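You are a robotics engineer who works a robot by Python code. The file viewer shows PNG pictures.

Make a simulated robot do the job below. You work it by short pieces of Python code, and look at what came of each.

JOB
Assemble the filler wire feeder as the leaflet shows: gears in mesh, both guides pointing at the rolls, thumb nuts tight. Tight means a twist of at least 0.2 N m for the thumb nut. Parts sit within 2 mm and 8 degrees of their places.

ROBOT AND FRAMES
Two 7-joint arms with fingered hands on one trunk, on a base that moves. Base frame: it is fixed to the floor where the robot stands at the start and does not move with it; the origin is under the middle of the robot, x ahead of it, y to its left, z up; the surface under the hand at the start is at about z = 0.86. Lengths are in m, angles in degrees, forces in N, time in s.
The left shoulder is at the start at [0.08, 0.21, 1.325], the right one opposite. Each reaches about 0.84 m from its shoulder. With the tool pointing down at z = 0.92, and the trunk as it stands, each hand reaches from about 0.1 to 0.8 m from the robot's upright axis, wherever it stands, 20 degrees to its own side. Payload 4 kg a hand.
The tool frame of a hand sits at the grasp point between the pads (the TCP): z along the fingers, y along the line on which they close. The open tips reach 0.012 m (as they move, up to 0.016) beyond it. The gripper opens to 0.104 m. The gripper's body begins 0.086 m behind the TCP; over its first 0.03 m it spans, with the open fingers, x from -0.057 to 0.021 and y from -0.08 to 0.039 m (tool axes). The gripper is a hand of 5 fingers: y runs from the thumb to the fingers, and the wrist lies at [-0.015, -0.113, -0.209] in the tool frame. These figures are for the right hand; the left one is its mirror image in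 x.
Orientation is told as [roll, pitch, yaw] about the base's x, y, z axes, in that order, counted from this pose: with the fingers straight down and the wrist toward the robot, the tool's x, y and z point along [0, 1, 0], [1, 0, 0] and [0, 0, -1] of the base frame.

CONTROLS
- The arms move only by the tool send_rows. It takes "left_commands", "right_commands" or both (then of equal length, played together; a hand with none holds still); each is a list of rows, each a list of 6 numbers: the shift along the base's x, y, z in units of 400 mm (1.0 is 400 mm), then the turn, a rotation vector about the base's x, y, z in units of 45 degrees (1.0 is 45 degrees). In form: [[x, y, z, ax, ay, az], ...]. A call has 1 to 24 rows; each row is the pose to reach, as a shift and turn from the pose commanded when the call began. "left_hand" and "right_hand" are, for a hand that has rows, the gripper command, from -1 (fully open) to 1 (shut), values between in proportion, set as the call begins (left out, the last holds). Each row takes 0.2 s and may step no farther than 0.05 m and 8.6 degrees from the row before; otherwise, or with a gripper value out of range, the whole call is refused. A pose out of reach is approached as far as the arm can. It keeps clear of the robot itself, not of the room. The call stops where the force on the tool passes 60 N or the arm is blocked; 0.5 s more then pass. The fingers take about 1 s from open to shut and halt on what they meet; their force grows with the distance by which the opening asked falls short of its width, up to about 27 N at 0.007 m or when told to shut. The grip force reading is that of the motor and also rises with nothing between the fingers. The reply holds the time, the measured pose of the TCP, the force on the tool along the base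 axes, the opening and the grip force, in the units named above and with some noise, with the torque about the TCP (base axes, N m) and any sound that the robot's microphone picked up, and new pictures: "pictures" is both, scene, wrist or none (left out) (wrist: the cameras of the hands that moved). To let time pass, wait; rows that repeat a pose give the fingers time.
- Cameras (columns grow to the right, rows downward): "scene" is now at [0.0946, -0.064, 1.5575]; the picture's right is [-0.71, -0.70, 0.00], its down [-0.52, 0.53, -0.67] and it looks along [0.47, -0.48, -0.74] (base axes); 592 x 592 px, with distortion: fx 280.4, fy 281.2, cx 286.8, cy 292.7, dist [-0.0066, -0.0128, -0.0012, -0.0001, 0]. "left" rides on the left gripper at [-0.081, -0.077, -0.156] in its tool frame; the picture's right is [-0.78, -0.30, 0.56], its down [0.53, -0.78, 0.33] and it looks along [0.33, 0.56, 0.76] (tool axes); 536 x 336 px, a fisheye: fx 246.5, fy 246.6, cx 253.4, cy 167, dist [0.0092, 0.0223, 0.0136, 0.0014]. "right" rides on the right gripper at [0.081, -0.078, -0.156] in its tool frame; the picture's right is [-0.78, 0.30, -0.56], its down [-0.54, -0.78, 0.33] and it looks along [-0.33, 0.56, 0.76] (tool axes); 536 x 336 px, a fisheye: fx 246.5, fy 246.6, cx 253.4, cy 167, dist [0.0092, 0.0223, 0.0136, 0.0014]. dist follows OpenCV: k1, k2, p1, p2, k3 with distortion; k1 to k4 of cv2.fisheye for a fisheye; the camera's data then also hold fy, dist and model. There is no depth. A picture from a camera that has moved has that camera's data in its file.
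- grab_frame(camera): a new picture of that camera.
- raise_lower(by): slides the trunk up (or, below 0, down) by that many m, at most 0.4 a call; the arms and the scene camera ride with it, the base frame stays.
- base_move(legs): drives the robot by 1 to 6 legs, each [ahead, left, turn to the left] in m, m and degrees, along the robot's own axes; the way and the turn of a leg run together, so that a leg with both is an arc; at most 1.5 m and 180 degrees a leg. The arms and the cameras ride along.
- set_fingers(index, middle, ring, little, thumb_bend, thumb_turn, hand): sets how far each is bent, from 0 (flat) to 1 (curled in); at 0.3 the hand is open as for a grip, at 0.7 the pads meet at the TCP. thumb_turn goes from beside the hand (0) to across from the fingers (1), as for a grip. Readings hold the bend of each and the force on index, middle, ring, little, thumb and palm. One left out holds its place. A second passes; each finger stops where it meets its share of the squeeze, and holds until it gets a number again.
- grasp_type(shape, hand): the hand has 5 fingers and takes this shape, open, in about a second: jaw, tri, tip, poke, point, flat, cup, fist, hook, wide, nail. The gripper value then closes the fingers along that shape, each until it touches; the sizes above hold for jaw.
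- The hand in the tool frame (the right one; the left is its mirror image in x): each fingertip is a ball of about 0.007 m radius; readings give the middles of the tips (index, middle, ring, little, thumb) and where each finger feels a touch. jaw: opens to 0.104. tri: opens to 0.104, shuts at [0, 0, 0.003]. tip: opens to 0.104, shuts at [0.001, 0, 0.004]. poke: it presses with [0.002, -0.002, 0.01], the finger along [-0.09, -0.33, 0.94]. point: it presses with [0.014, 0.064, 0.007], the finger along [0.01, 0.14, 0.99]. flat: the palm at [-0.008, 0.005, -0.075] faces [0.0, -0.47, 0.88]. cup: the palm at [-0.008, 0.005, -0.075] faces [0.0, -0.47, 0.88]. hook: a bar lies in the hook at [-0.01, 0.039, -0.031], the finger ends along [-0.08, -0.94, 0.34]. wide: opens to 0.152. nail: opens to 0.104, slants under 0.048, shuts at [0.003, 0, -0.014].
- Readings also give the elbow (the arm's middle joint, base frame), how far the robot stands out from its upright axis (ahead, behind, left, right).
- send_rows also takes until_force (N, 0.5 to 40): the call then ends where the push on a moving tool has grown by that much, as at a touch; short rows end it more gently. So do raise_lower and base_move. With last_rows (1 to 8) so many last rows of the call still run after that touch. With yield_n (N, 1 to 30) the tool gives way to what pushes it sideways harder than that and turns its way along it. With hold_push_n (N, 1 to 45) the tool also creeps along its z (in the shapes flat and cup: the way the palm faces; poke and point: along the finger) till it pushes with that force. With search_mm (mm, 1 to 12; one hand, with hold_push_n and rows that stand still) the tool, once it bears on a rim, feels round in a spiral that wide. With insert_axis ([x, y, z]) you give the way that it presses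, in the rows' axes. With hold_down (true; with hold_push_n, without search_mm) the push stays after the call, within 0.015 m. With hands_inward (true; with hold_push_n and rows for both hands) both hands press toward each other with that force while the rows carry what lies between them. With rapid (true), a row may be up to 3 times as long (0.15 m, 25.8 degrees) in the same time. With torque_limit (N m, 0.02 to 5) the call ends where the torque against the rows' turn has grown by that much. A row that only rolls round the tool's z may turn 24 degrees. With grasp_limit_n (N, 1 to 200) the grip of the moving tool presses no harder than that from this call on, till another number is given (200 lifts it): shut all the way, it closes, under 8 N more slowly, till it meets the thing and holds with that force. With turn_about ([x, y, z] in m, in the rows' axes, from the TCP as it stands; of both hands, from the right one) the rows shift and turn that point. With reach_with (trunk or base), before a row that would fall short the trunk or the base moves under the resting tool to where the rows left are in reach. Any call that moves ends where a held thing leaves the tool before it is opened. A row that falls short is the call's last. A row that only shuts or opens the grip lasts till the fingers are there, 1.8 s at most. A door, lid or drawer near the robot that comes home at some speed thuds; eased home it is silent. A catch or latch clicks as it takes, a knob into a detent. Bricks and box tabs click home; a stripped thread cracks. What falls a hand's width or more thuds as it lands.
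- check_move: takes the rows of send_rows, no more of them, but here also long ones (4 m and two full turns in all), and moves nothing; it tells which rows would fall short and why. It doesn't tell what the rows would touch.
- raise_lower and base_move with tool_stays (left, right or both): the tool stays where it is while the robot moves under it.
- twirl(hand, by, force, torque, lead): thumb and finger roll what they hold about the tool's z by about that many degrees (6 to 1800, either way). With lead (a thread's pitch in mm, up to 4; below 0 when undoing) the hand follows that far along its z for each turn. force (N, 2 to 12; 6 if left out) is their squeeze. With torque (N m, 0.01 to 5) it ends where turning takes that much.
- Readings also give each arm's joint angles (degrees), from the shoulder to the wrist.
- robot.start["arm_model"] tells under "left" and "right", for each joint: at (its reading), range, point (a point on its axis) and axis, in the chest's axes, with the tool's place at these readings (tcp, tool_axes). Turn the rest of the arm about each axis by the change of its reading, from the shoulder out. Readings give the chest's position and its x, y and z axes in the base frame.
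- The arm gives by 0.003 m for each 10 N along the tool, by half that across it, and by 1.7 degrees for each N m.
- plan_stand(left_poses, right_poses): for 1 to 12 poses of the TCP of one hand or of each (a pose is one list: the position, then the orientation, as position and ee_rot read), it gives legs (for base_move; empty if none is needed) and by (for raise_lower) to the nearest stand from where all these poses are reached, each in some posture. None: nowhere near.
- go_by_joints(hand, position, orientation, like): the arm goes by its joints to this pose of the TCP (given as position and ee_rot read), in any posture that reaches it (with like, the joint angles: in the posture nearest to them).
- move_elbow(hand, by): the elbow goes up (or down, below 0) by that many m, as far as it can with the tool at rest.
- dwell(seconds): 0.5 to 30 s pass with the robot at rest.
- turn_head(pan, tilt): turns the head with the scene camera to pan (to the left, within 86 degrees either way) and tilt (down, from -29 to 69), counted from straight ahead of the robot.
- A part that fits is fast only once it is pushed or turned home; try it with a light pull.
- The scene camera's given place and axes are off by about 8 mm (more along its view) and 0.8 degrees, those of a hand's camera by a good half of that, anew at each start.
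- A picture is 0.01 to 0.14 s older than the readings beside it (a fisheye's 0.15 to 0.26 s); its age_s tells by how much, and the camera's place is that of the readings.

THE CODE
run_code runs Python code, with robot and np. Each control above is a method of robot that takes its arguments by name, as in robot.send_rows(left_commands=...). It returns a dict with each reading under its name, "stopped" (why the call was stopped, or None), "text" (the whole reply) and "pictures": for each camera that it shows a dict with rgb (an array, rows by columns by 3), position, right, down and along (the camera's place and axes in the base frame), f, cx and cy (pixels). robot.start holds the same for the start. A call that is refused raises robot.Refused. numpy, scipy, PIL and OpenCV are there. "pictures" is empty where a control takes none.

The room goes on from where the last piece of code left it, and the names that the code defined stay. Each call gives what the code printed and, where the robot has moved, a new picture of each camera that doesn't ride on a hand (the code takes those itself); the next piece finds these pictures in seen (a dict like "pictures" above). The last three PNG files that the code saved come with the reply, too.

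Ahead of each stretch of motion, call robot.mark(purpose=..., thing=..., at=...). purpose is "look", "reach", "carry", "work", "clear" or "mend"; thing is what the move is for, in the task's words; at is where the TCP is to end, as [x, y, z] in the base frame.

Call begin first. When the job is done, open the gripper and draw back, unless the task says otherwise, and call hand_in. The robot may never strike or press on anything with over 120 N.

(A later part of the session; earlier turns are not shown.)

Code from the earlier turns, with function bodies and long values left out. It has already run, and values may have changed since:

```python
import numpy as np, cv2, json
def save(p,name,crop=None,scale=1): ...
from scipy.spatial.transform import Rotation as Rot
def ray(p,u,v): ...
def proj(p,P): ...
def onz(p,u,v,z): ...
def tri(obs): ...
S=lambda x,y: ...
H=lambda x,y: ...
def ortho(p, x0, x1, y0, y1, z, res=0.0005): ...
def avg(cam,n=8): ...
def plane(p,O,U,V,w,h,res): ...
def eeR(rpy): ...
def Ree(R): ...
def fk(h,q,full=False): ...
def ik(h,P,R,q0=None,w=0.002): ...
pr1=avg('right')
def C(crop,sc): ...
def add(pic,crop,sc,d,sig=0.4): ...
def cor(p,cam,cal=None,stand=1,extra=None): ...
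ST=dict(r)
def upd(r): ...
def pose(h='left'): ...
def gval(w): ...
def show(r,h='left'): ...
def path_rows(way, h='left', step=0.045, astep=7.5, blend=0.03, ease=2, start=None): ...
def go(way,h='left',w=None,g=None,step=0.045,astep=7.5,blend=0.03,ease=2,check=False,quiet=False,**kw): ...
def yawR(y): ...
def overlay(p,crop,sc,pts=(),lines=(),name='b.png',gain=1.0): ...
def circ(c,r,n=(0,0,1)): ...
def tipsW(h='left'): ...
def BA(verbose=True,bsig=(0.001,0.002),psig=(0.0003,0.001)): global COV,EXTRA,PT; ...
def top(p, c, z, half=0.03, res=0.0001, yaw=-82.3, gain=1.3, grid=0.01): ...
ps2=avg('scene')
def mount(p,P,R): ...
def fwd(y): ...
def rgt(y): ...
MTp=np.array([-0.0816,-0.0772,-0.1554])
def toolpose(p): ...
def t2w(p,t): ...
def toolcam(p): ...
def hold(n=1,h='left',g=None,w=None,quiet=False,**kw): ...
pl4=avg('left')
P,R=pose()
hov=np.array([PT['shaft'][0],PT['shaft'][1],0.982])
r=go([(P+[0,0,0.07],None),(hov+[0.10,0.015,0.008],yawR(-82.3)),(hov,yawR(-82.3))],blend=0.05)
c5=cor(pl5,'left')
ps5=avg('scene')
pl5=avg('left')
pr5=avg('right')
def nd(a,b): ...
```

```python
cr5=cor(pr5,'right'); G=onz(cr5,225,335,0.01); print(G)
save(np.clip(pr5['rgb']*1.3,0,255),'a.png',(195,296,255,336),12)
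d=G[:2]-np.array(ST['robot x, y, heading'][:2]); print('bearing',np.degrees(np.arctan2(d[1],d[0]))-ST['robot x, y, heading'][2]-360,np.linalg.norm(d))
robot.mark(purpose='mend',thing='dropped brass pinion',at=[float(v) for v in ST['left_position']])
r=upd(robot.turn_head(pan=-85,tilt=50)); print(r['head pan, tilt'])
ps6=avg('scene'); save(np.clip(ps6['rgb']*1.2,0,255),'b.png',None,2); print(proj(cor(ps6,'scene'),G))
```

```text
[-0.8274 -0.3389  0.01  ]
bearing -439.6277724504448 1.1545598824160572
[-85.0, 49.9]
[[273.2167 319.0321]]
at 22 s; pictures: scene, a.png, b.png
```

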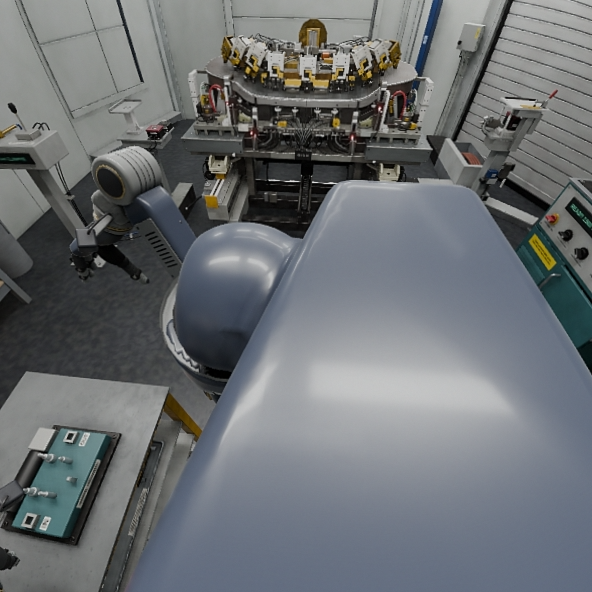

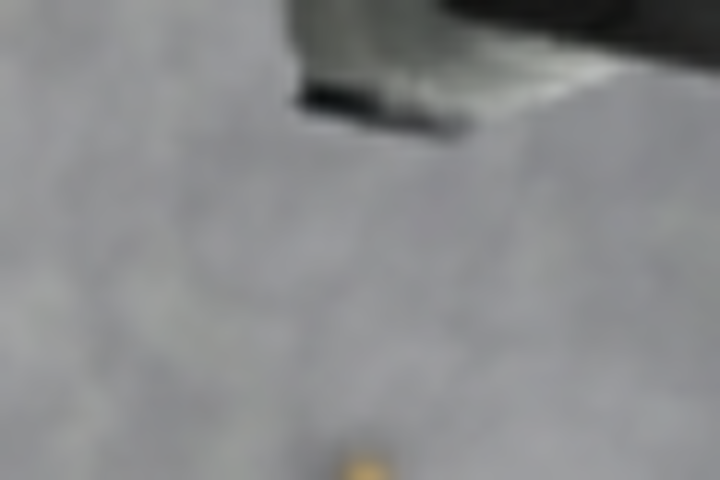

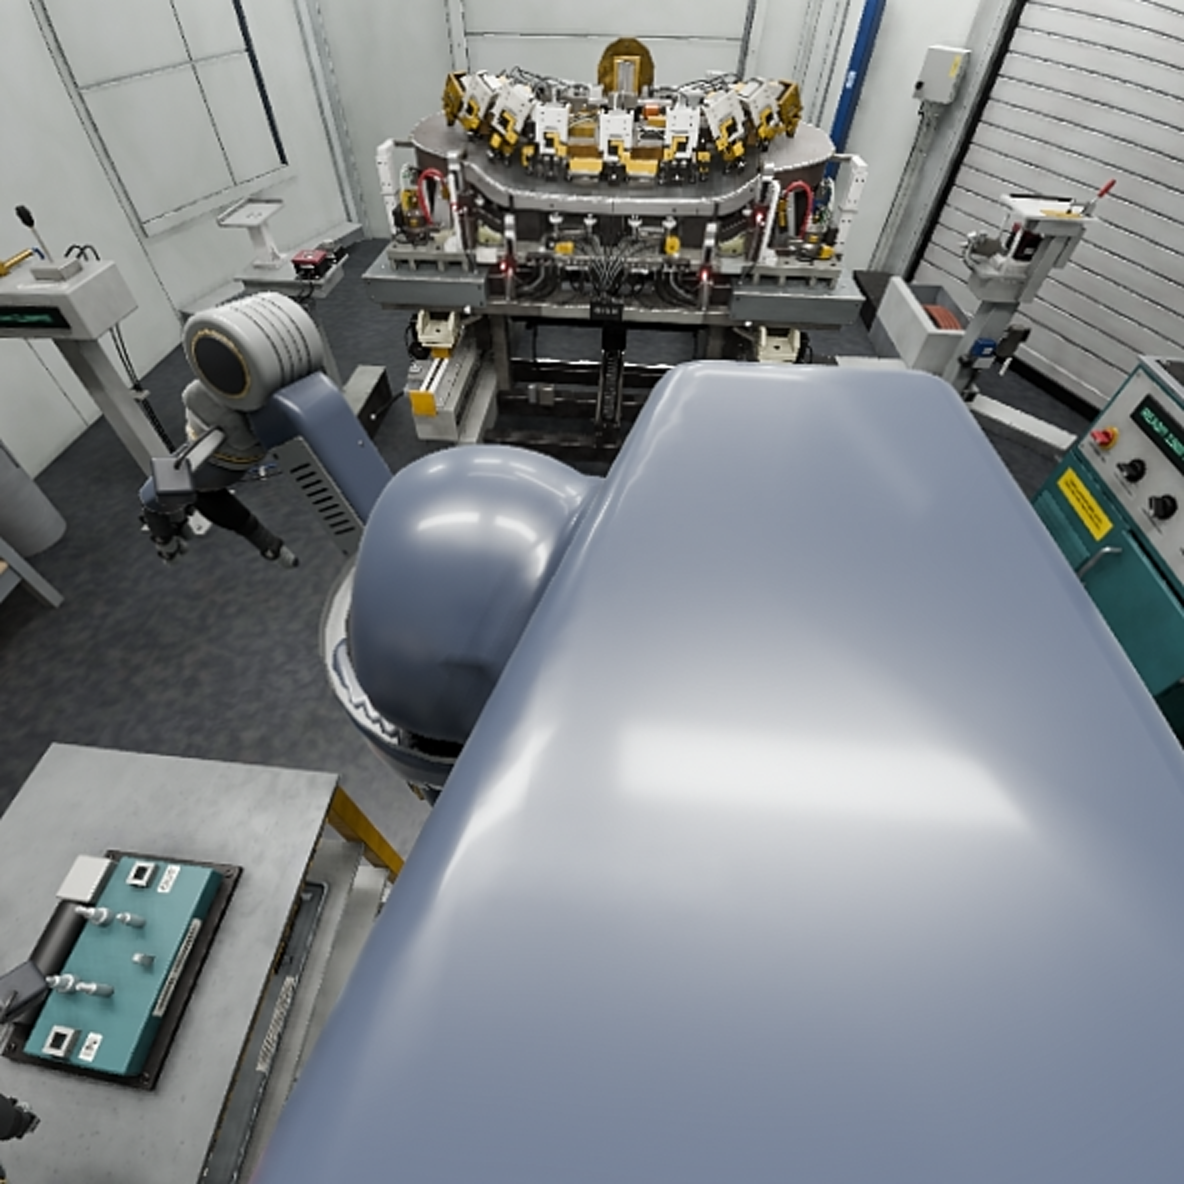

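```python
c6=cor(ps6,'scene')
for n,(u,v),z in [('machine foot',(480,470),0),('machine foot2',(600,470),0),('machine box',(420,440),0.1),('machine table L',(365,280),0.8),('machine table R',(862,305),0.8),('cab top corner',(1142,360),1.2),('cab edge',(1030,505),0.9),('cab edge',(1030,505),0.6),('cab door',(1150,700),0.6),('pedestal foot',(200,525),0),('bench leg',(58,603),0),('cart corner',(338,775),0.86),('cart corner',(52,744),0.86),('bar',(1070,445),0.05)]:
    print(n,onz(c6,*H(u,v),z))
a=ortho(c6,-2.2,0.8,-1.5,1.5,0.0,0.005); b=ortho(cr5,-2.2,0.8,-1.5,1.5,0.0,0.005)
save(np.hstack([a,b]),'a.png')
tc=toolcam(pl4); f=C((225,165),12)
for z in [-0.002,0,0.002]: print('hub top in the grip',onz(tc,*f(358,570),z))
```

```text
machine foot [-1.6245 -0.8546  0.    ]
machine foot2 [-1.7443 -0.3442  0.    ]
machine box [-1.6419 -1.1207  0.1   ]
machine table L [-1.527  -1.1065  0.8   ]
machine table R [-1.7103  0.4485  0.8   ]
cab top corner [-0.6446  0.5579  1.2   ]
cab edge [-0.7094  0.605   0.9   ]
cab edge [-1.1179  0.8845  0.6   ]
cab door [-0.5645  0.9662  0.6   ]
pedestal foot [-1.0431 -1.8323  0.    ]
bench leg [-0.5766 -2.0837  0.    ]
cart corner [-0.0075 -0.3622  0.86  ]
cart corner [ 0.0466 -0.7565  0.86  ]
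bar [-2.3492  1.6961  0.05  ]
hub top in the grip [-0.0014 -0.0019 -0.002 ]
hub top in the grip [-0.0004 -0.0009 -0.    ]
hub top in the grip [0.0007 0.0001 0.002 ]
at 22 s; pictures: a.png
```

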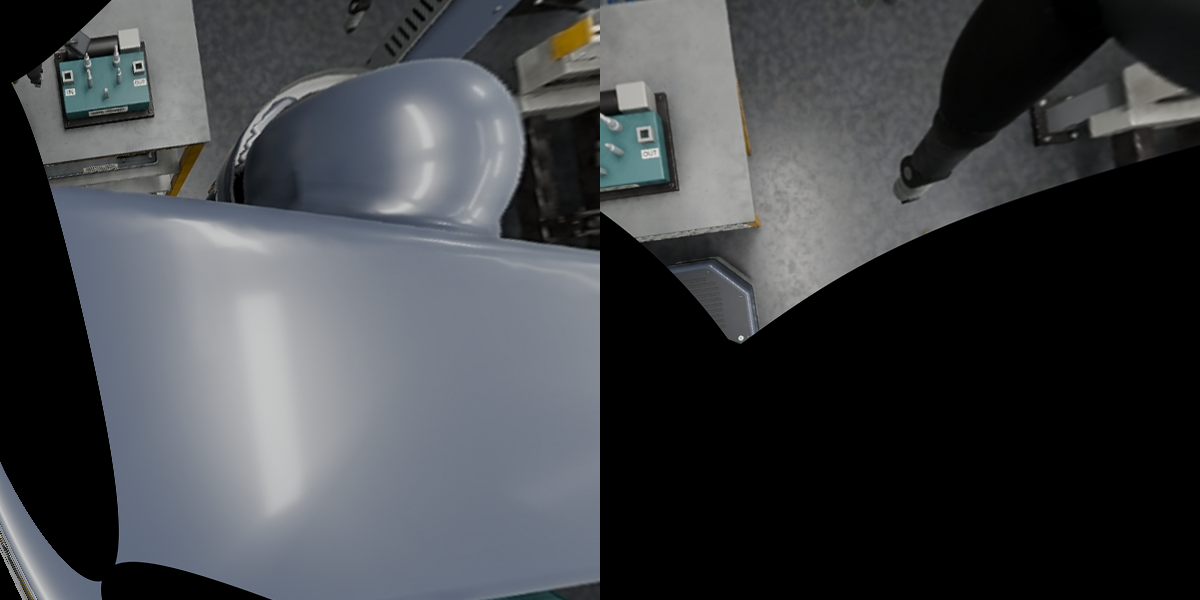

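```python
def leg(x,y,hd,frm=None):
    x0,y0,h0=frm or ST['robot x, y, heading']; th=np.radians((hd-h0+180)%360-180)
    d=Rot.from_euler('z',-h0,degrees=True).as_matrix()[:2,:2]@np.array([x-x0,y-y0])
    Vm=np.eye(2) if abs(th)<1e-4 else np.array([[np.sin(th),-(1-np.cos(th))],[1-np.cos(th),np.sin(th)]])/th
    a=np.linalg.solve(Vm,d); return [round(float(a[0]),4),round(float(a[1]),4),round(float(np.degrees(th)),2)]
robot.mark(purpose='mend',thing='dropped brass pinion',at=[-0.83,-0.34,0.02])
P,R=pose(); hd=ST['robot x, y, heading'][2]
r=go([(P+[0,0,0.06]-0.10*rgt(hd)-0.02*fwd(hd),None)],w=0.06)
r=upd(robot.turn_head(pan=5,tilt=60))
lg=leg(-0.05,0.10,-152); print(lg)
r=upd(robot.base_move(legs=[lg])); show(r); print(r['robot x, y, heading'])
ps7=avg('scene'); c7=cor(ps7,'scene'); print(proj(c7,G)); save(np.clip(ps7['rgb']*1.2,0,255),'a.png',None,2)
```

```text
t 22.9 stop None pos [0.4382, -0.3804, 1.0469] rot [0.1, 0.0, -83.3] F [0.0, -0.2, -0.7] T [0.0, -0.01, 0.01] w 0.0598 gf 0.0 ff [0.0, 0.0, 0.1, 0.0, 0.1, 0.1] elbow [0.4852, -0.0705, 1.0301]
  >> ["left joints allow a turn about the tool's z of: [230.0, -190.0]"]
[0.0903, -0.3299, -70.6]
t 28.6 stop None pos [-0.3831, -0.2103, 1.0457] rot [0.1, 0.0, -153.3] F [-0.3, 0.2, 0.5] T [0.01, -0.01, 0.0] w 0.0603 gf 0.1 ff [0.0, 0.0, 0.0, 0.0, 0.1, 0.0] elbow [-0.0757, -0.1436, 1.0293]
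  >> ['cut short: leg 1']
[-0.0497, 0.1005, -151.3]
[[295.3751 305.6221]]
at 29 s; pictures: scene, a.png
```

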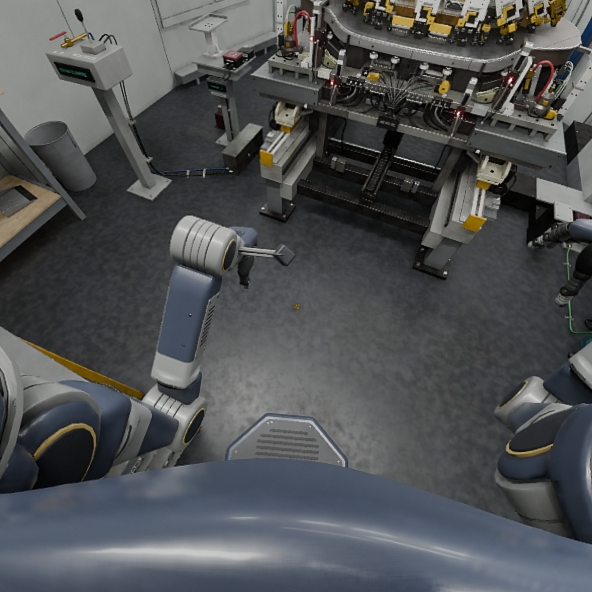

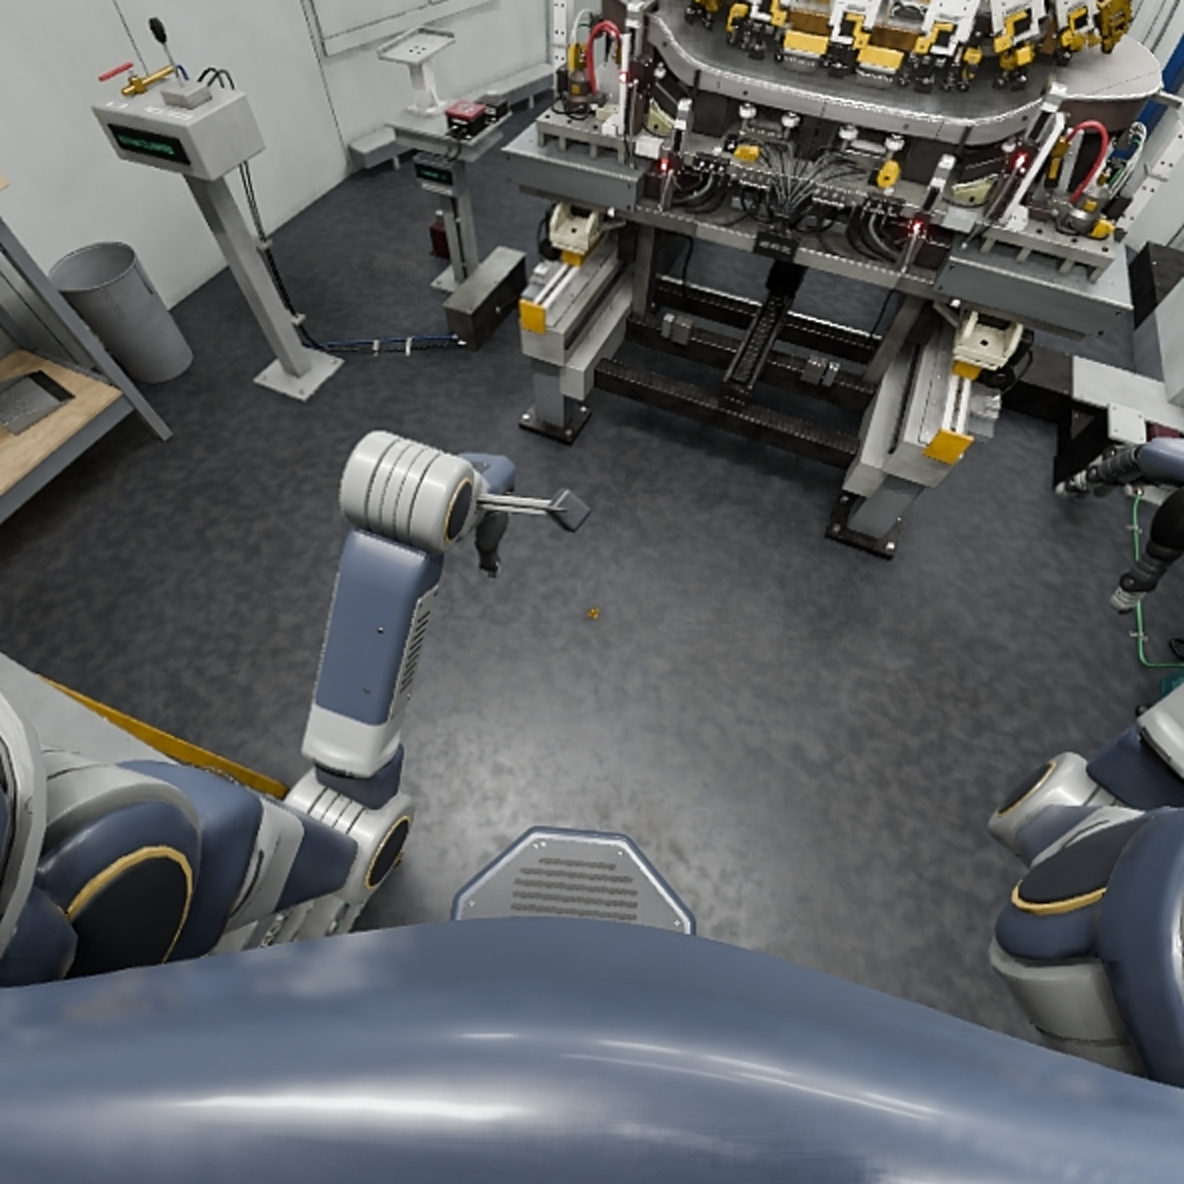

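```python
G=onz(c7,296.6,306.4,0.01); print(G,'machine leg',onz(c7,447,277,0),onz(c7,475,225,0.45),onz(c7,285,221,0))
hd=-165; S_=G-0.45*fwd(hd)+0.17*rgt(hd); lg=leg(S_[0],S_[1],hd); print(S_,lg)
r=upd(robot.base_move(legs=[lg])); show(r); print(r['robot x, y, heading'])
r=upd(robot.raise_lower(by=-0.35)); show(r)
r=upd(robot.raise_lower(by=-0.33)); show(r); print(r['trunk travel left (down, up)'],r['right_position'])
ps8=avg('scene'); pl8=avg('left'); c8=cor(pl8,'left'); u,v=proj(c8,G)[0]; print(u,v)
save(np.clip(pl8['rgb']*1.3,0,255),'a.png',None,2)
overlay(c8,(int(u)-30,int(v)-30,int(u)+30,int(v)+30),14,[G],name='b.png',gain=1.3)
```

```text
[-0.8271 -0.3297  0.01  ] machine leg [-1.5571  0.3806  0.    ] [-1.5485  0.3085  0.45  ] [-1.384  -0.7836  0.    ]
[-0.4364 -0.049   0.01  ] [0.4155, -0.0051, -13.7]
t 31.6 stop None pos [-0.8288, -0.2676, 1.0485] rot [0.2, 0.1, -167.1] F [-1.1, 0.5, -0.1] T [-0.04, -0.07, 0.02] w 0.0603 gf 0.2 ff [0.1, 0.0, 0.0, 0.1, 0.1, 0.1] elbow [-0.5213, -0.2793, 1.0299]
[-0.436, -0.0476, -165.1]
t 36.3 stop None pos [-0.8307, -0.2683, 0.698] rot [0.1, 0.1, -167.1] F [0.1, 0.5, -0.1] T [-0.02, 0.01, 0.0] w 0.0603 gf 0.0 ff [0.1, 0.1, 0.0, 0.0, 0.0, 0.1] elbow [-0.5191, -0.2798, 0.6817]
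t 40.9 stop None pos [-0.8303, -0.2686, 0.3685] rot [0.1, 0.1, -167.1] F [0.4, -0.1, 0.1] T [-0.01, -0.01, -0.02] w 0.0603 gf 0.1 ff [0.1, 0.0, 0.1, 0.0, 0.0, 0.0] elbow [-0.5196, -0.2802, 0.3476]
[-0.02, 0.82] [-0.9403, 0.2601, 0.4713]
324.5469655413903 249.69092090017188
at 41 s; pictures: scene, a.png, b.png
```

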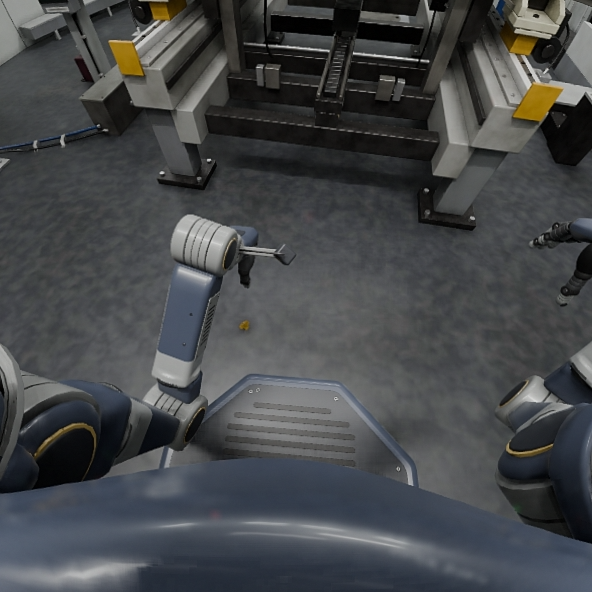

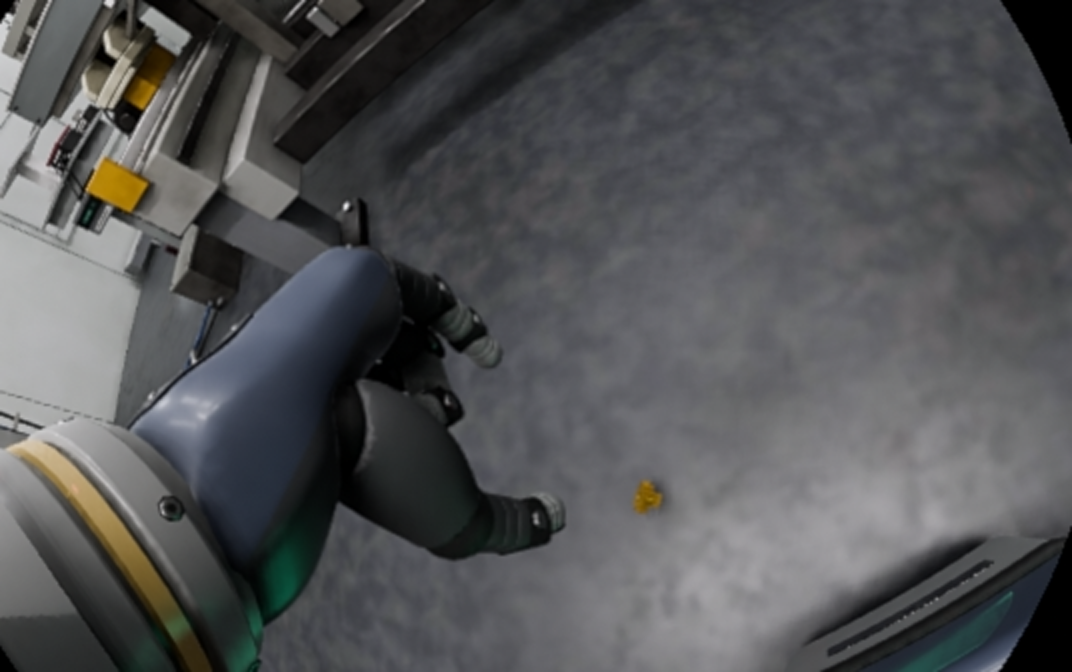

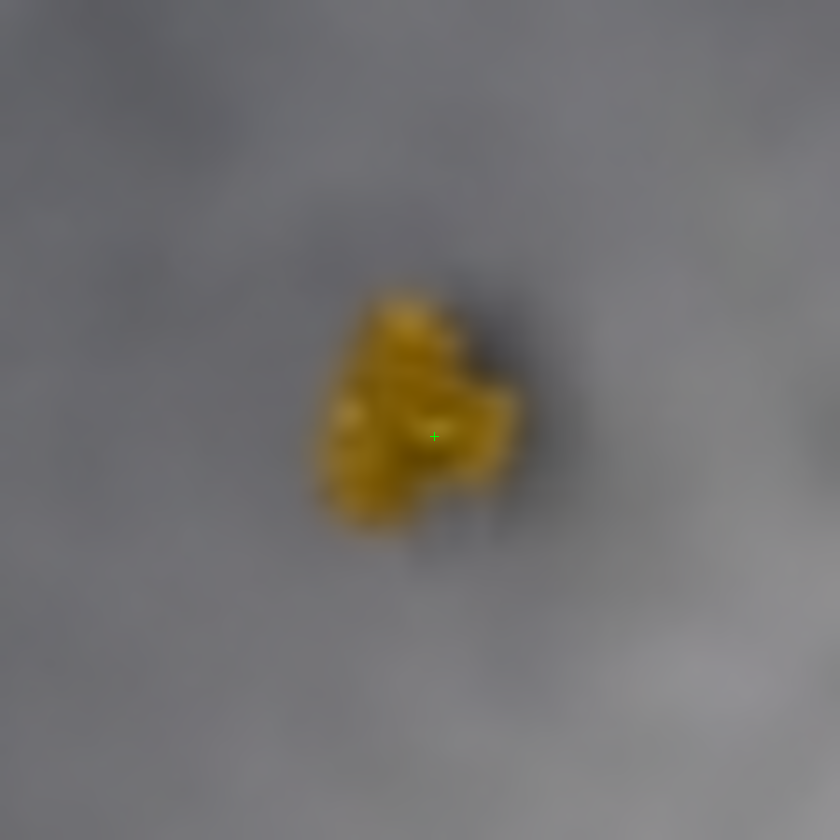

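```python
f=C((294,219),14); cs8=cor(ps8,'scene')
A=onz(c8,*f(385,420),0.016); B=onz(c8,*f(500,440),0.016); print(A,B,np.degrees(np.arctan2(*(B-A)[[1,0]])))
print(onz(c8,*f(410,300),0.016),onz(c8,*f(365,530),0.016))
save(np.clip(ps8['rgb']*1.3,0,255),'b.png',(230,311,260,341),20)
G=(A+B)/2
go([(np.array([G[0],G[1],0.11]),yawR(-175))],check=True)
r=go([(np.array([G[0],G[1],0.11]),yawR(-175))]); print(r['left_joint angles'])
pl9=avg('left'); c9=cor(pl9,'left'); u,v=proj(c9,G)[0]; print(u,v); CR9=(int(u)-30,int(v)-30,int(u)+30,int(v)+30); print(CR9)
overlay(c9,CR9,16,[G],name='a.png',gain=1.4)
```

```text
[-0.8307 -0.335   0.016 ] [-0.8233 -0.3178  0.016 ] 66.88372191597429
[-0.8478 -0.3274  0.016 ] [-0.8149 -0.3415  0.016 ]
8 every row is in reach
left fingertips at the last pose, as now bent (base frame): [[-0.864, -0.33, 0.105], [-0.823, -0.334, 0.157], [-0.818, -0.351, 0.164], [-0.816, -0.362, 0.171], [-0.789, -0.323, 0.106]]
t 43.5 stop None pos [-0.8276, -0.3271, 0.1088] rot [0.2, 0.1, -174.6] F [-0.4, -0.6, 0.7] T [0.01, 0.03, -0.03] w 0.0603 gf 0.1 ff [0.1, 0.0, 0.0, 0.0, 0.0, 0.0] elbow [-0.4213, -0.2618, 0.3474]
  >> ["left joints allow a turn about the tool's z of: [170.0, -170.0]"]
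[-1.1, -3.7, -0.7, 84.6, 6.4, -44.4, -11.0]
301.03366115806614 226.32205291599232
(271, 196, 331, 256)
at 44 s; pictures: scene, b.png, a.png
```

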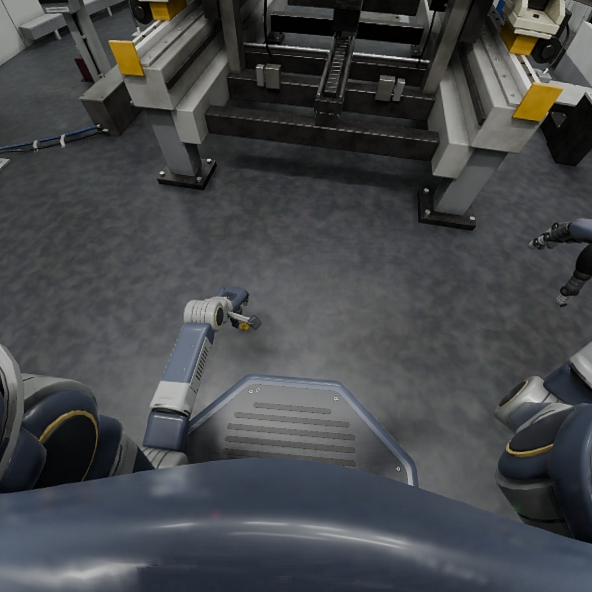

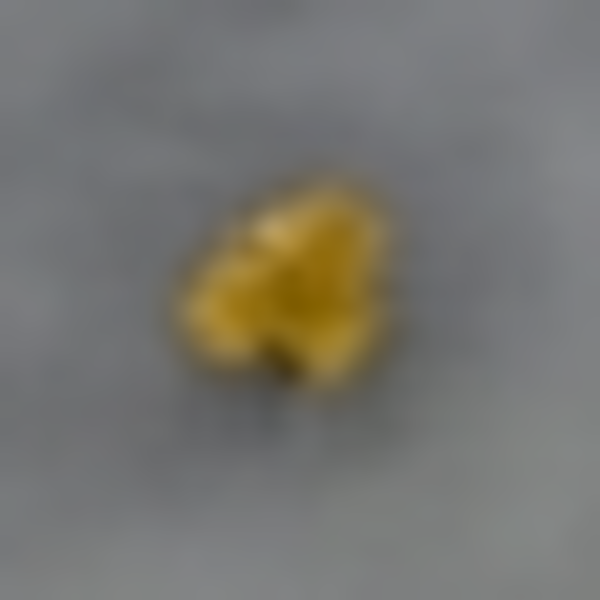

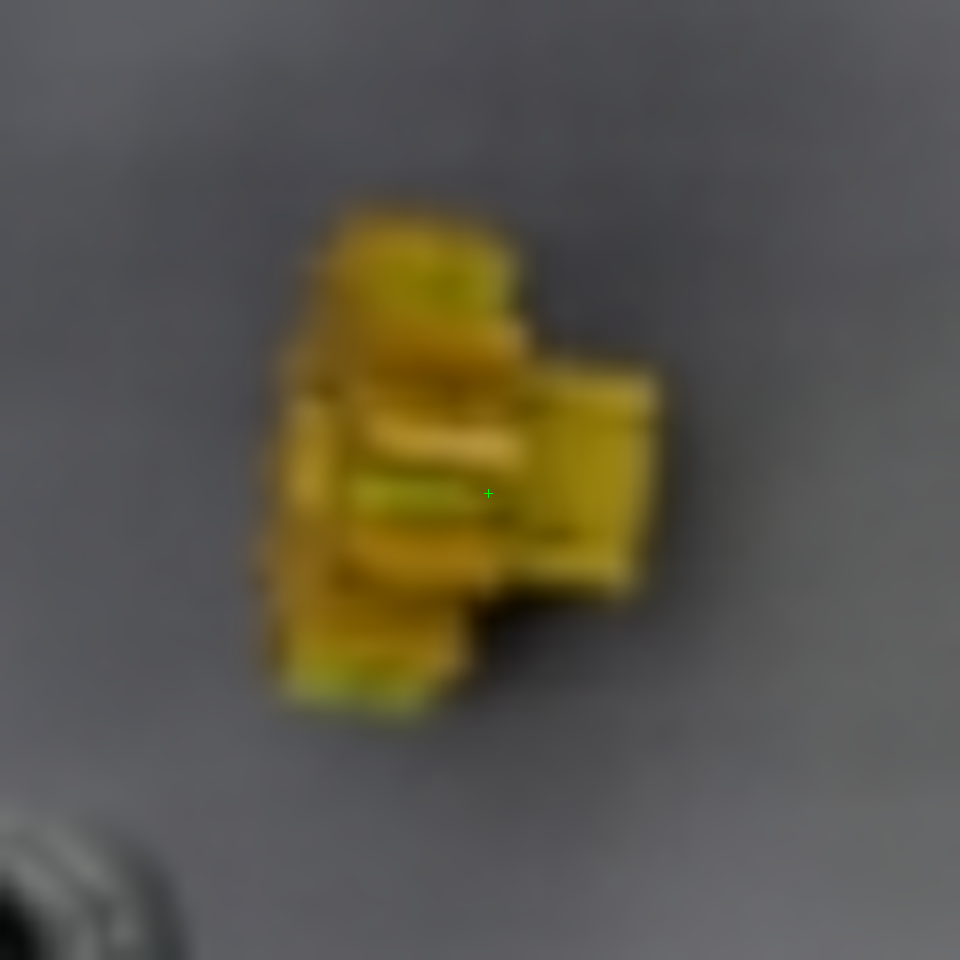

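```python
r=upd(robot.grasp_type(shape='tri',hand='left')); show(r); print(r['left_fingertips'])
def gear_outline(n,rr,rt,ph,wt=0.10,wr=0.30):
    pts=[]
    for i in range(n):
        a=ph+2*np.pi*i/n; p=2*np.pi/n
        for da,rad in [(-wr,rr),(-wt,rt),(wt,rt),(wr,rr)]: pts.append([rad*np.cos(a+da*p),rad*np.sin(a+da*p)])
    return np.array(pts+[pts[0]])
def pinion_lines(O,Rm,ph=0):
    # O: middle of the flat face; Rm columns: x,y, hub axis
    g=gear_outline(12,0.012,0.0172,ph); L=[]
    for z in (0,0.012): L.append(O+np.c_[g,np.full(len(g),z)]@Rm.T)
    sq=np.array([[1,1],[1,-1],[-1,-1],[-1,1],[1,1]])*0.007
    for z in (0.012,0.024): L.append(O+np.c_[sq,np.full(5,z)]@Rm.T)
    for c in sq[:4]: L.append(O+np.array([[*c,0.012],[*c,0.024]])@Rm.T)
    return L
def lying(x,y,az,tilt):
    h=np.cos(np.radians(tilt))*fwd(az)-np.sin(np.radians(tilt))*np.array([0,0,1.]); s=rgt(az); up=np.cross(s,h)
    if up[2]<0: up=-up
    zc=0.0168*np.cos(np.radians(tilt))+0.006*np.sin(np.radians(tilt))
    return np.array([x,y,zc])-0.006*h,np.stack([s,up,h],1)
def sil(p,O,Rm,crop,sc=8,ph=0):
    x0,y0,x1,y1=crop; im=np.zeros(((y1-y0)*sc,(x1-x0)*sc),np.uint8); L=pinion_lines(O,Rm,ph)
    T=lambda P:np.round(((proj(p,P)-[x0,y0]+.5)*sc-.5)*16).astype(np.int32)
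    for a,b in ((0,1),(2,3)):
        A,B=T(L[a]),T(L[b]); cv2.fillPoly(im,[A],255,cv2.LINE_AA,4); cv2.fillPoly(im,[B],255,cv2.LINE_AA,4)
        for i in range(len(A)-1): cv2.fillPoly(im,[np.array([A[i],A[i+1],B[i+1],B[i]])],255,cv2.LINE_AA,4)
    return cv2.GaussianBlur(cv2.resize(im.astype(np.float32)/255,(x1-x0,y1-y0),interpolation=cv2.INTER_AREA),(0,0),0.9)
def brass(p,crop):
    x0,y0,x1,y1=crop; a=np.asarray(p['rgb'],float)[y0:y1,x0:x1]; m=((a[...,0]+a[...,1])/2-a[...,2])/((a[...,0]+a[...,1])/2+5)
    return np.clip((m+0.05)/0.75,0,1)
from scipy.optimize import minimize
views=[(c9,CR9),(c8,(304,229,344,269))]
def cost(x): 
    O,Rm=lying(x[0]/1000,x[1]/1000,x[2],x[3]); return ((sil(c9,O,Rm,CR9,ph=np.radians(x[4]))-brass(c9,CR9))**2).sum()
best=None
for ph in (0,15):
    x0=np.array([-829,-331,60,35,ph],float)
    o=minimize(cost,x0,method='Nelder-Mead',options=dict(initial_simplex=np.vstack([x0,x0+np.diag([2,2,8,8,6])]),maxfev=400,xatol=0.05,fatol=0.01)); print(o.x,o.fun)
    if best is None or o.fun<best.fun: best=o
x=best.x; O,Rm=lying(x[0]/1000,x[1]/1000,x[2],x[3]); LY=x.copy()
a=overlay(c9,CR9,12,[],pinion_lines(O,Rm,np.radians(x[4])),name=None,gain=1.4); b=overlay(c8,(304,229,344,269),18,[],pinion_lines(O,Rm,np.radians(x[4])),name=None,gain=1.4)
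save(np.hstack([a,b]),'a.png')
```

```text
t 44.4 stop None pos [-0.8275, -0.3271, 0.1086] rot [0.2, 0.2, -174.6] F [1.1, 0.3, 0.4] T [-0.01, -0.02, 0.01] w 0.0957 gf 0.0 ff [0.0, 0.0, 0.0, 0.0, 0.1, 0.0] elbow [-0.4213, -0.2618, 0.3474]
[[-0.0083, 0.0591, 0.0032], [0.0088, 0.0561, 0.0042], [0.0246, -0.0069, -0.0556], [0.0356, -0.0074, -0.0618], [-0.0001, -0.0582, 0.0029]]
[-831.4706 -332.0071   65.2723   39.7176   -5.8993] 9.954356465643444
[-831.4649 -332.0686   65.3062   39.1272   23.9135] 9.846231007383649
at 45 s; pictures: scene, a.png
```

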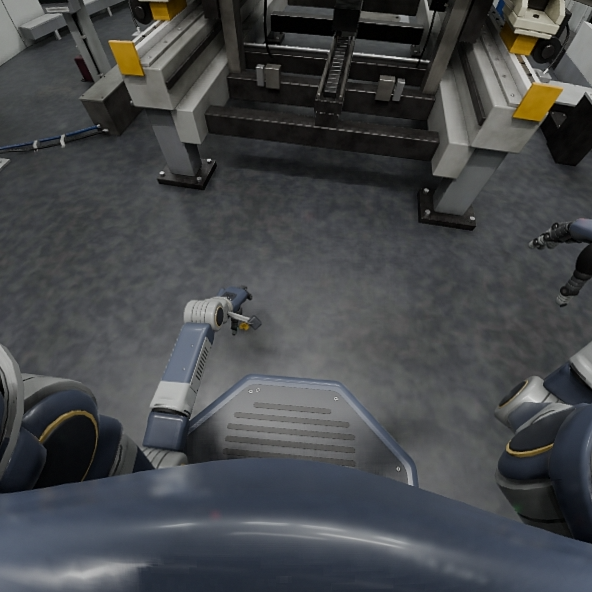

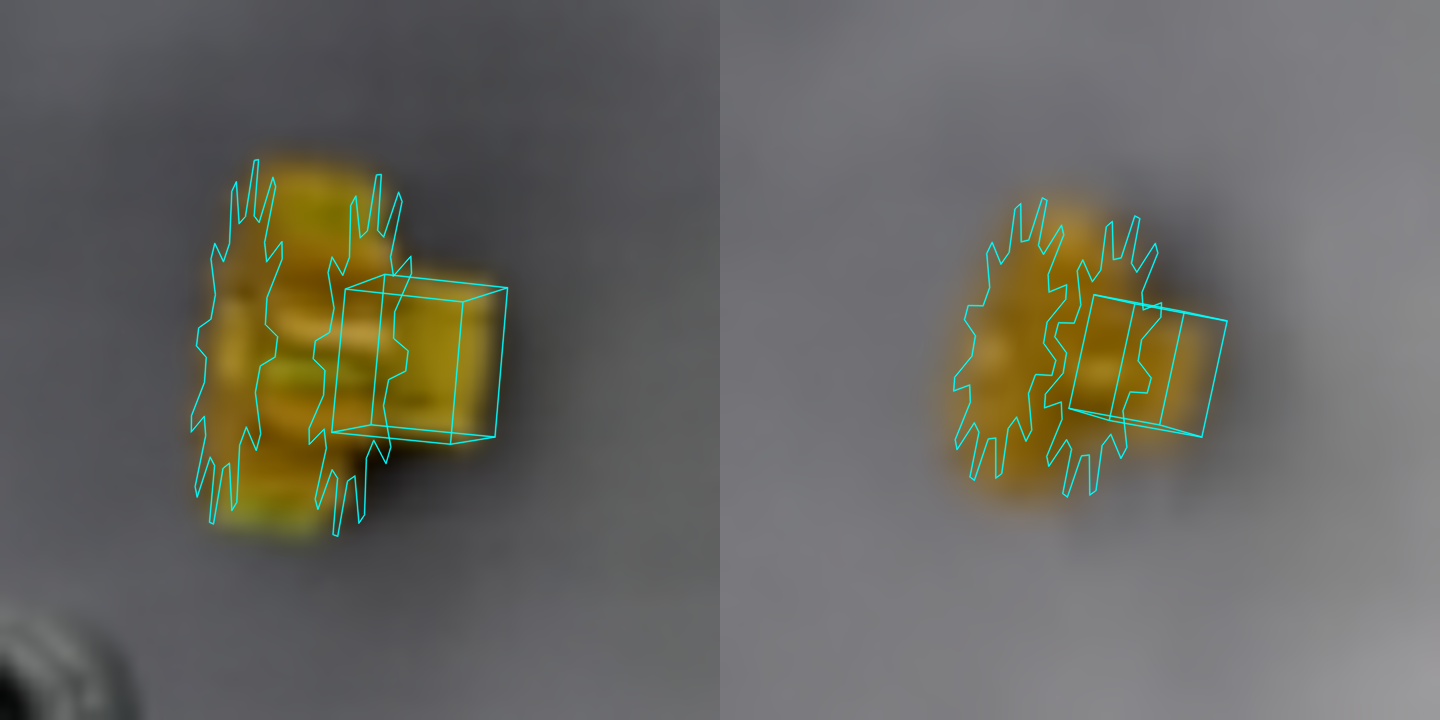

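```python
def leanR(yaw,lean): return Rot.from_rotvec(np.radians(lean)*fwd(yaw)).as_matrix()@yawR(yaw)
GC=np.array([-0.8315,-0.3322,0.0168]); yw=155.3
Rg=leanR(yw,42); Pg=GC-Rg@np.array([0,0,0.004]); print(Pg,Ree(Rg))
go([(Pg-Rg[:,2]*0.05,Rg),(Pg,Rg)],check=True)
Rp=leanR(yw,-45)
go([(Pg-Rg[:,2]*0.05,Rg),(Pg,Rg),(Pg+[0,0,0.03],yawR(yw)),(Pg+[0,0,0.003],Rp)],check=True,astep=20)
for R_ in (Rg,Rp): print('wrist',Pg+R_@np.array([0.015,-0.113,-0.209]),'camera',Pg+R_@MTp)
print('base',ST['robot x, y, heading'])
cs=cor(avg('scene'),'scene')
for z in (0.1,0.15,0.2): print(z,onz(cs,249,376,z),onz(cs,340,382,z),onz(cs,165,448,z))
```

```text
[-0.8304 -0.3298  0.0198] [ 42.    0.  155.3]
10 left hand would fall short: row 7, 8, 9, 10 (row 7: the arm would meet the robot's body; short by 0.005 m and 3.0 degrees; no clear posture reaches the last pose from here; it does with the base -0.071 m ahead and 0.071 to the left; it does with the tool turned by [13.0, 3.0, -7.0] degrees about the base axes; with reach_with the robot looks for a place from which the rows are in reach)
left fingertips at the last pose, as now bent (base frame): [[-0.882, -0.3, 0.012], [-0.887, -0.313, 0.023], [-0.816, -0.316, 0.077], [-0.817, -0.319, 0.09], [-0.776, -0.356, 0.018]]
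10 left hand would fall short: row 4, 7, 8, 9, 10 (row 4: the arm would meet the robot's body; short by 0.033 m and 14.0 degrees; no clear posture reaches the last pose from here; it does with the base 0.2 m ahead and 0.0 to the left; it does with the tool turned by [-27.0, 13.0, 0.0] degrees about the base axes; with reach_with the robot looks for a place from which the rows are in reach)
left fingertips at the last pose, as now bent (base frame): [[-0.88, -0.297, 0.027], [-0.884, -0.308, 0.014], [-0.847, -0.384, 0.044], [-0.852, -0.396, 0.041], [-0.775, -0.353, 0.021]]
wrist [-0.6739 -0.2601  0.1851] camera [-0.6915 -0.2125  0.0807]
wrist [-0.7939 -0.5209  0.157 ] camera [-0.7821 -0.4094  0.1874]
base [-0.4361, -0.0476, -165.1]
0.1 [-0.6682 -0.2309  0.1   ] [-0.7347  0.004   0.1   ] [-0.4426 -0.3536  0.1   ]
0.15 [-0.6593 -0.2206  0.15  ] [-0.7215 -0.0011  0.15  ] [-0.4484 -0.3353  0.15  ]
0.2 [-0.6504 -0.2104  0.2   ] [-0.7083 -0.0061  0.2   ] [-0.4543 -0.317   0.2   ]
at 45 s; pictures: scene
```

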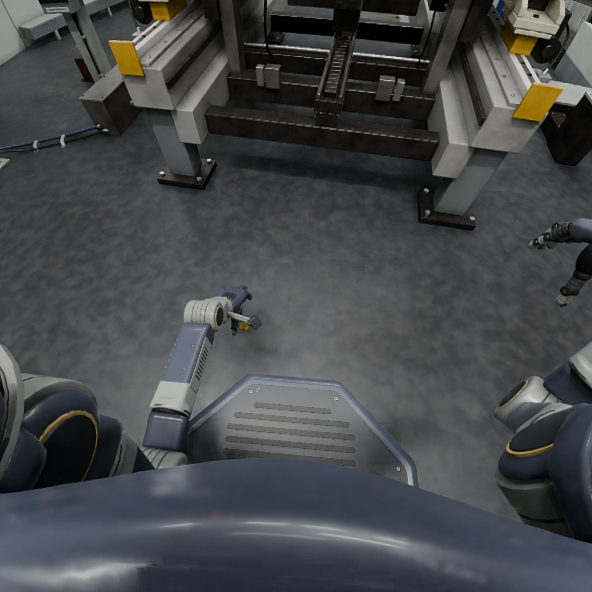

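```python
r=upd(robot.base_move(legs=[[-0.08,0.0,0.0]])); show(r); print(r['robot x, y, heading'])
go([(Pg-Rg[:,2]*0.04,Rg),(Pg,Rg)],check=True)
hd=ST['robot x, y, heading'][2]; B0=np.array([*ST['robot x, y, heading'][:2],0])
for ah,lf,yr in [(0.46,0.13,0),(0.48,0.12,-10),(0.46,0.10,0)]:
    Pp=B0+ah*fwd(hd)-lf*rgt(hd)+[0,0,0.021]; print(Pp)
    go([(Pp,leanR(hd+yr,-45))],check=True)
```

```text
t 45.8 stop None pos [-0.7498, -0.3047, 0.1082] rot [0.2, 0.2, -174.6] F [-0.4, 0.1, 0.3] T [-0.04, -0.03, -0.03] w 0.1023 gf 0.0 ff [0.0, 0.1, 0.0, 0.0, 0.0, 0.0] elbow [-0.346, -0.2437, 0.3463]
[-0.3575, -0.0295, -165.0]
10 every row is in reach
left fingertips at the last pose, as now bent (base frame): [[-0.882, -0.303, 0.013], [-0.887, -0.315, 0.023], [-0.816, -0.318, 0.078], [-0.817, -0.321, 0.09], [-0.777, -0.357, 0.019]]
[-0.7682 -0.2741  0.021 ]
9 every row is in reach
left fingertips at the last pose, as now bent (base frame): [[-0.827, -0.284, 0.025], [-0.824, -0.294, 0.012], [-0.746, -0.329, 0.043], [-0.742, -0.341, 0.04], [-0.711, -0.259, 0.02]]
[-0.7901 -0.2696  0.021 ]
9 every row is in reach
left fingertips at the last pose, as now bent (base frame): [[-0.849, -0.269, 0.025], [-0.848, -0.28, 0.012], [-0.778, -0.327, 0.043], [-0.776, -0.34, 0.04], [-0.731, -0.265, 0.02]]
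[-0.7759 -0.2451  0.021 ]
9 every row is in reach
left fingertips at the last pose, as now bent (base frame): [[-0.834, -0.255, 0.025], [-0.832, -0.265, 0.012], [-0.754, -0.3, 0.043], [-0.75, -0.312, 0.04], [-0.719, -0.23, 0.02]]
at 46 s; pictures: scene
```

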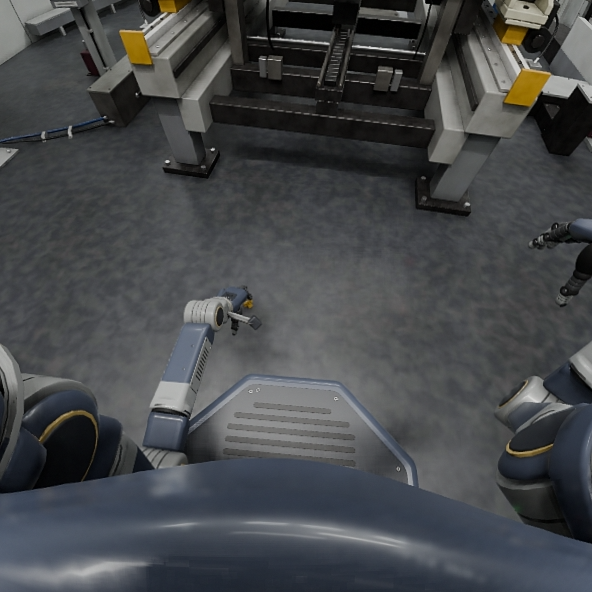

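```python
pl10=avg('left')
r=go([(Pg-Rg[:,2]*0.035,Rg)],w=0.055); print(r['left_fingertips'])
pl11=avg('left'); c11=cor(pl11,'left'); c10=cor(pl10,'left')
def crp(p,P,h=30):
    u,v=proj(p,P)[0]; return (max(0,int(u)-h),max(0,int(v)-h),min(p['rgb'].shape[1],int(u)+h),min(p['rgb'].shape[0],int(v)+h))
a=overlay(c10,crp(c10,GC),12,[],pinion_lines(O,Rm,np.radians(x[4])),name=None,gain=1.4); b=overlay(c11,crp(c11,GC,40),9,[],pinion_lines(O,Rm,np.radians(x[4])),name=None,gain=1.4)
save(np.hstack([a,b]),'a.png'); save(np.clip(pl11['rgb']*1.3,0,255),'b.png',None,2)
```

```text
t 49.5 stop None pos [-0.8205, -0.3108, 0.0458] rot [42.0, -0.1, 155.1] F [0.4, -0.1, -0.3] T [-0.01, 0.01, -0.02] w 0.0545 gf 0.1 ff [0.1, 0.0, 0.0, 0.1, 0.0, 0.0] elbow [-0.3952, -0.2719, 0.3476]
  >> ["left joints allow a turn about the tool's z of: [0.0, 0.0]"]
[[-0.0084, 0.0337, 0.0044], [0.0079, 0.0344, 0.0039], [0.0246, -0.0069, -0.0556], [0.0356, -0.0074, -0.0618], [-0.0003, -0.0357, 0.0026]]
at 49 s; pictures: scene, a.png, b.png
```

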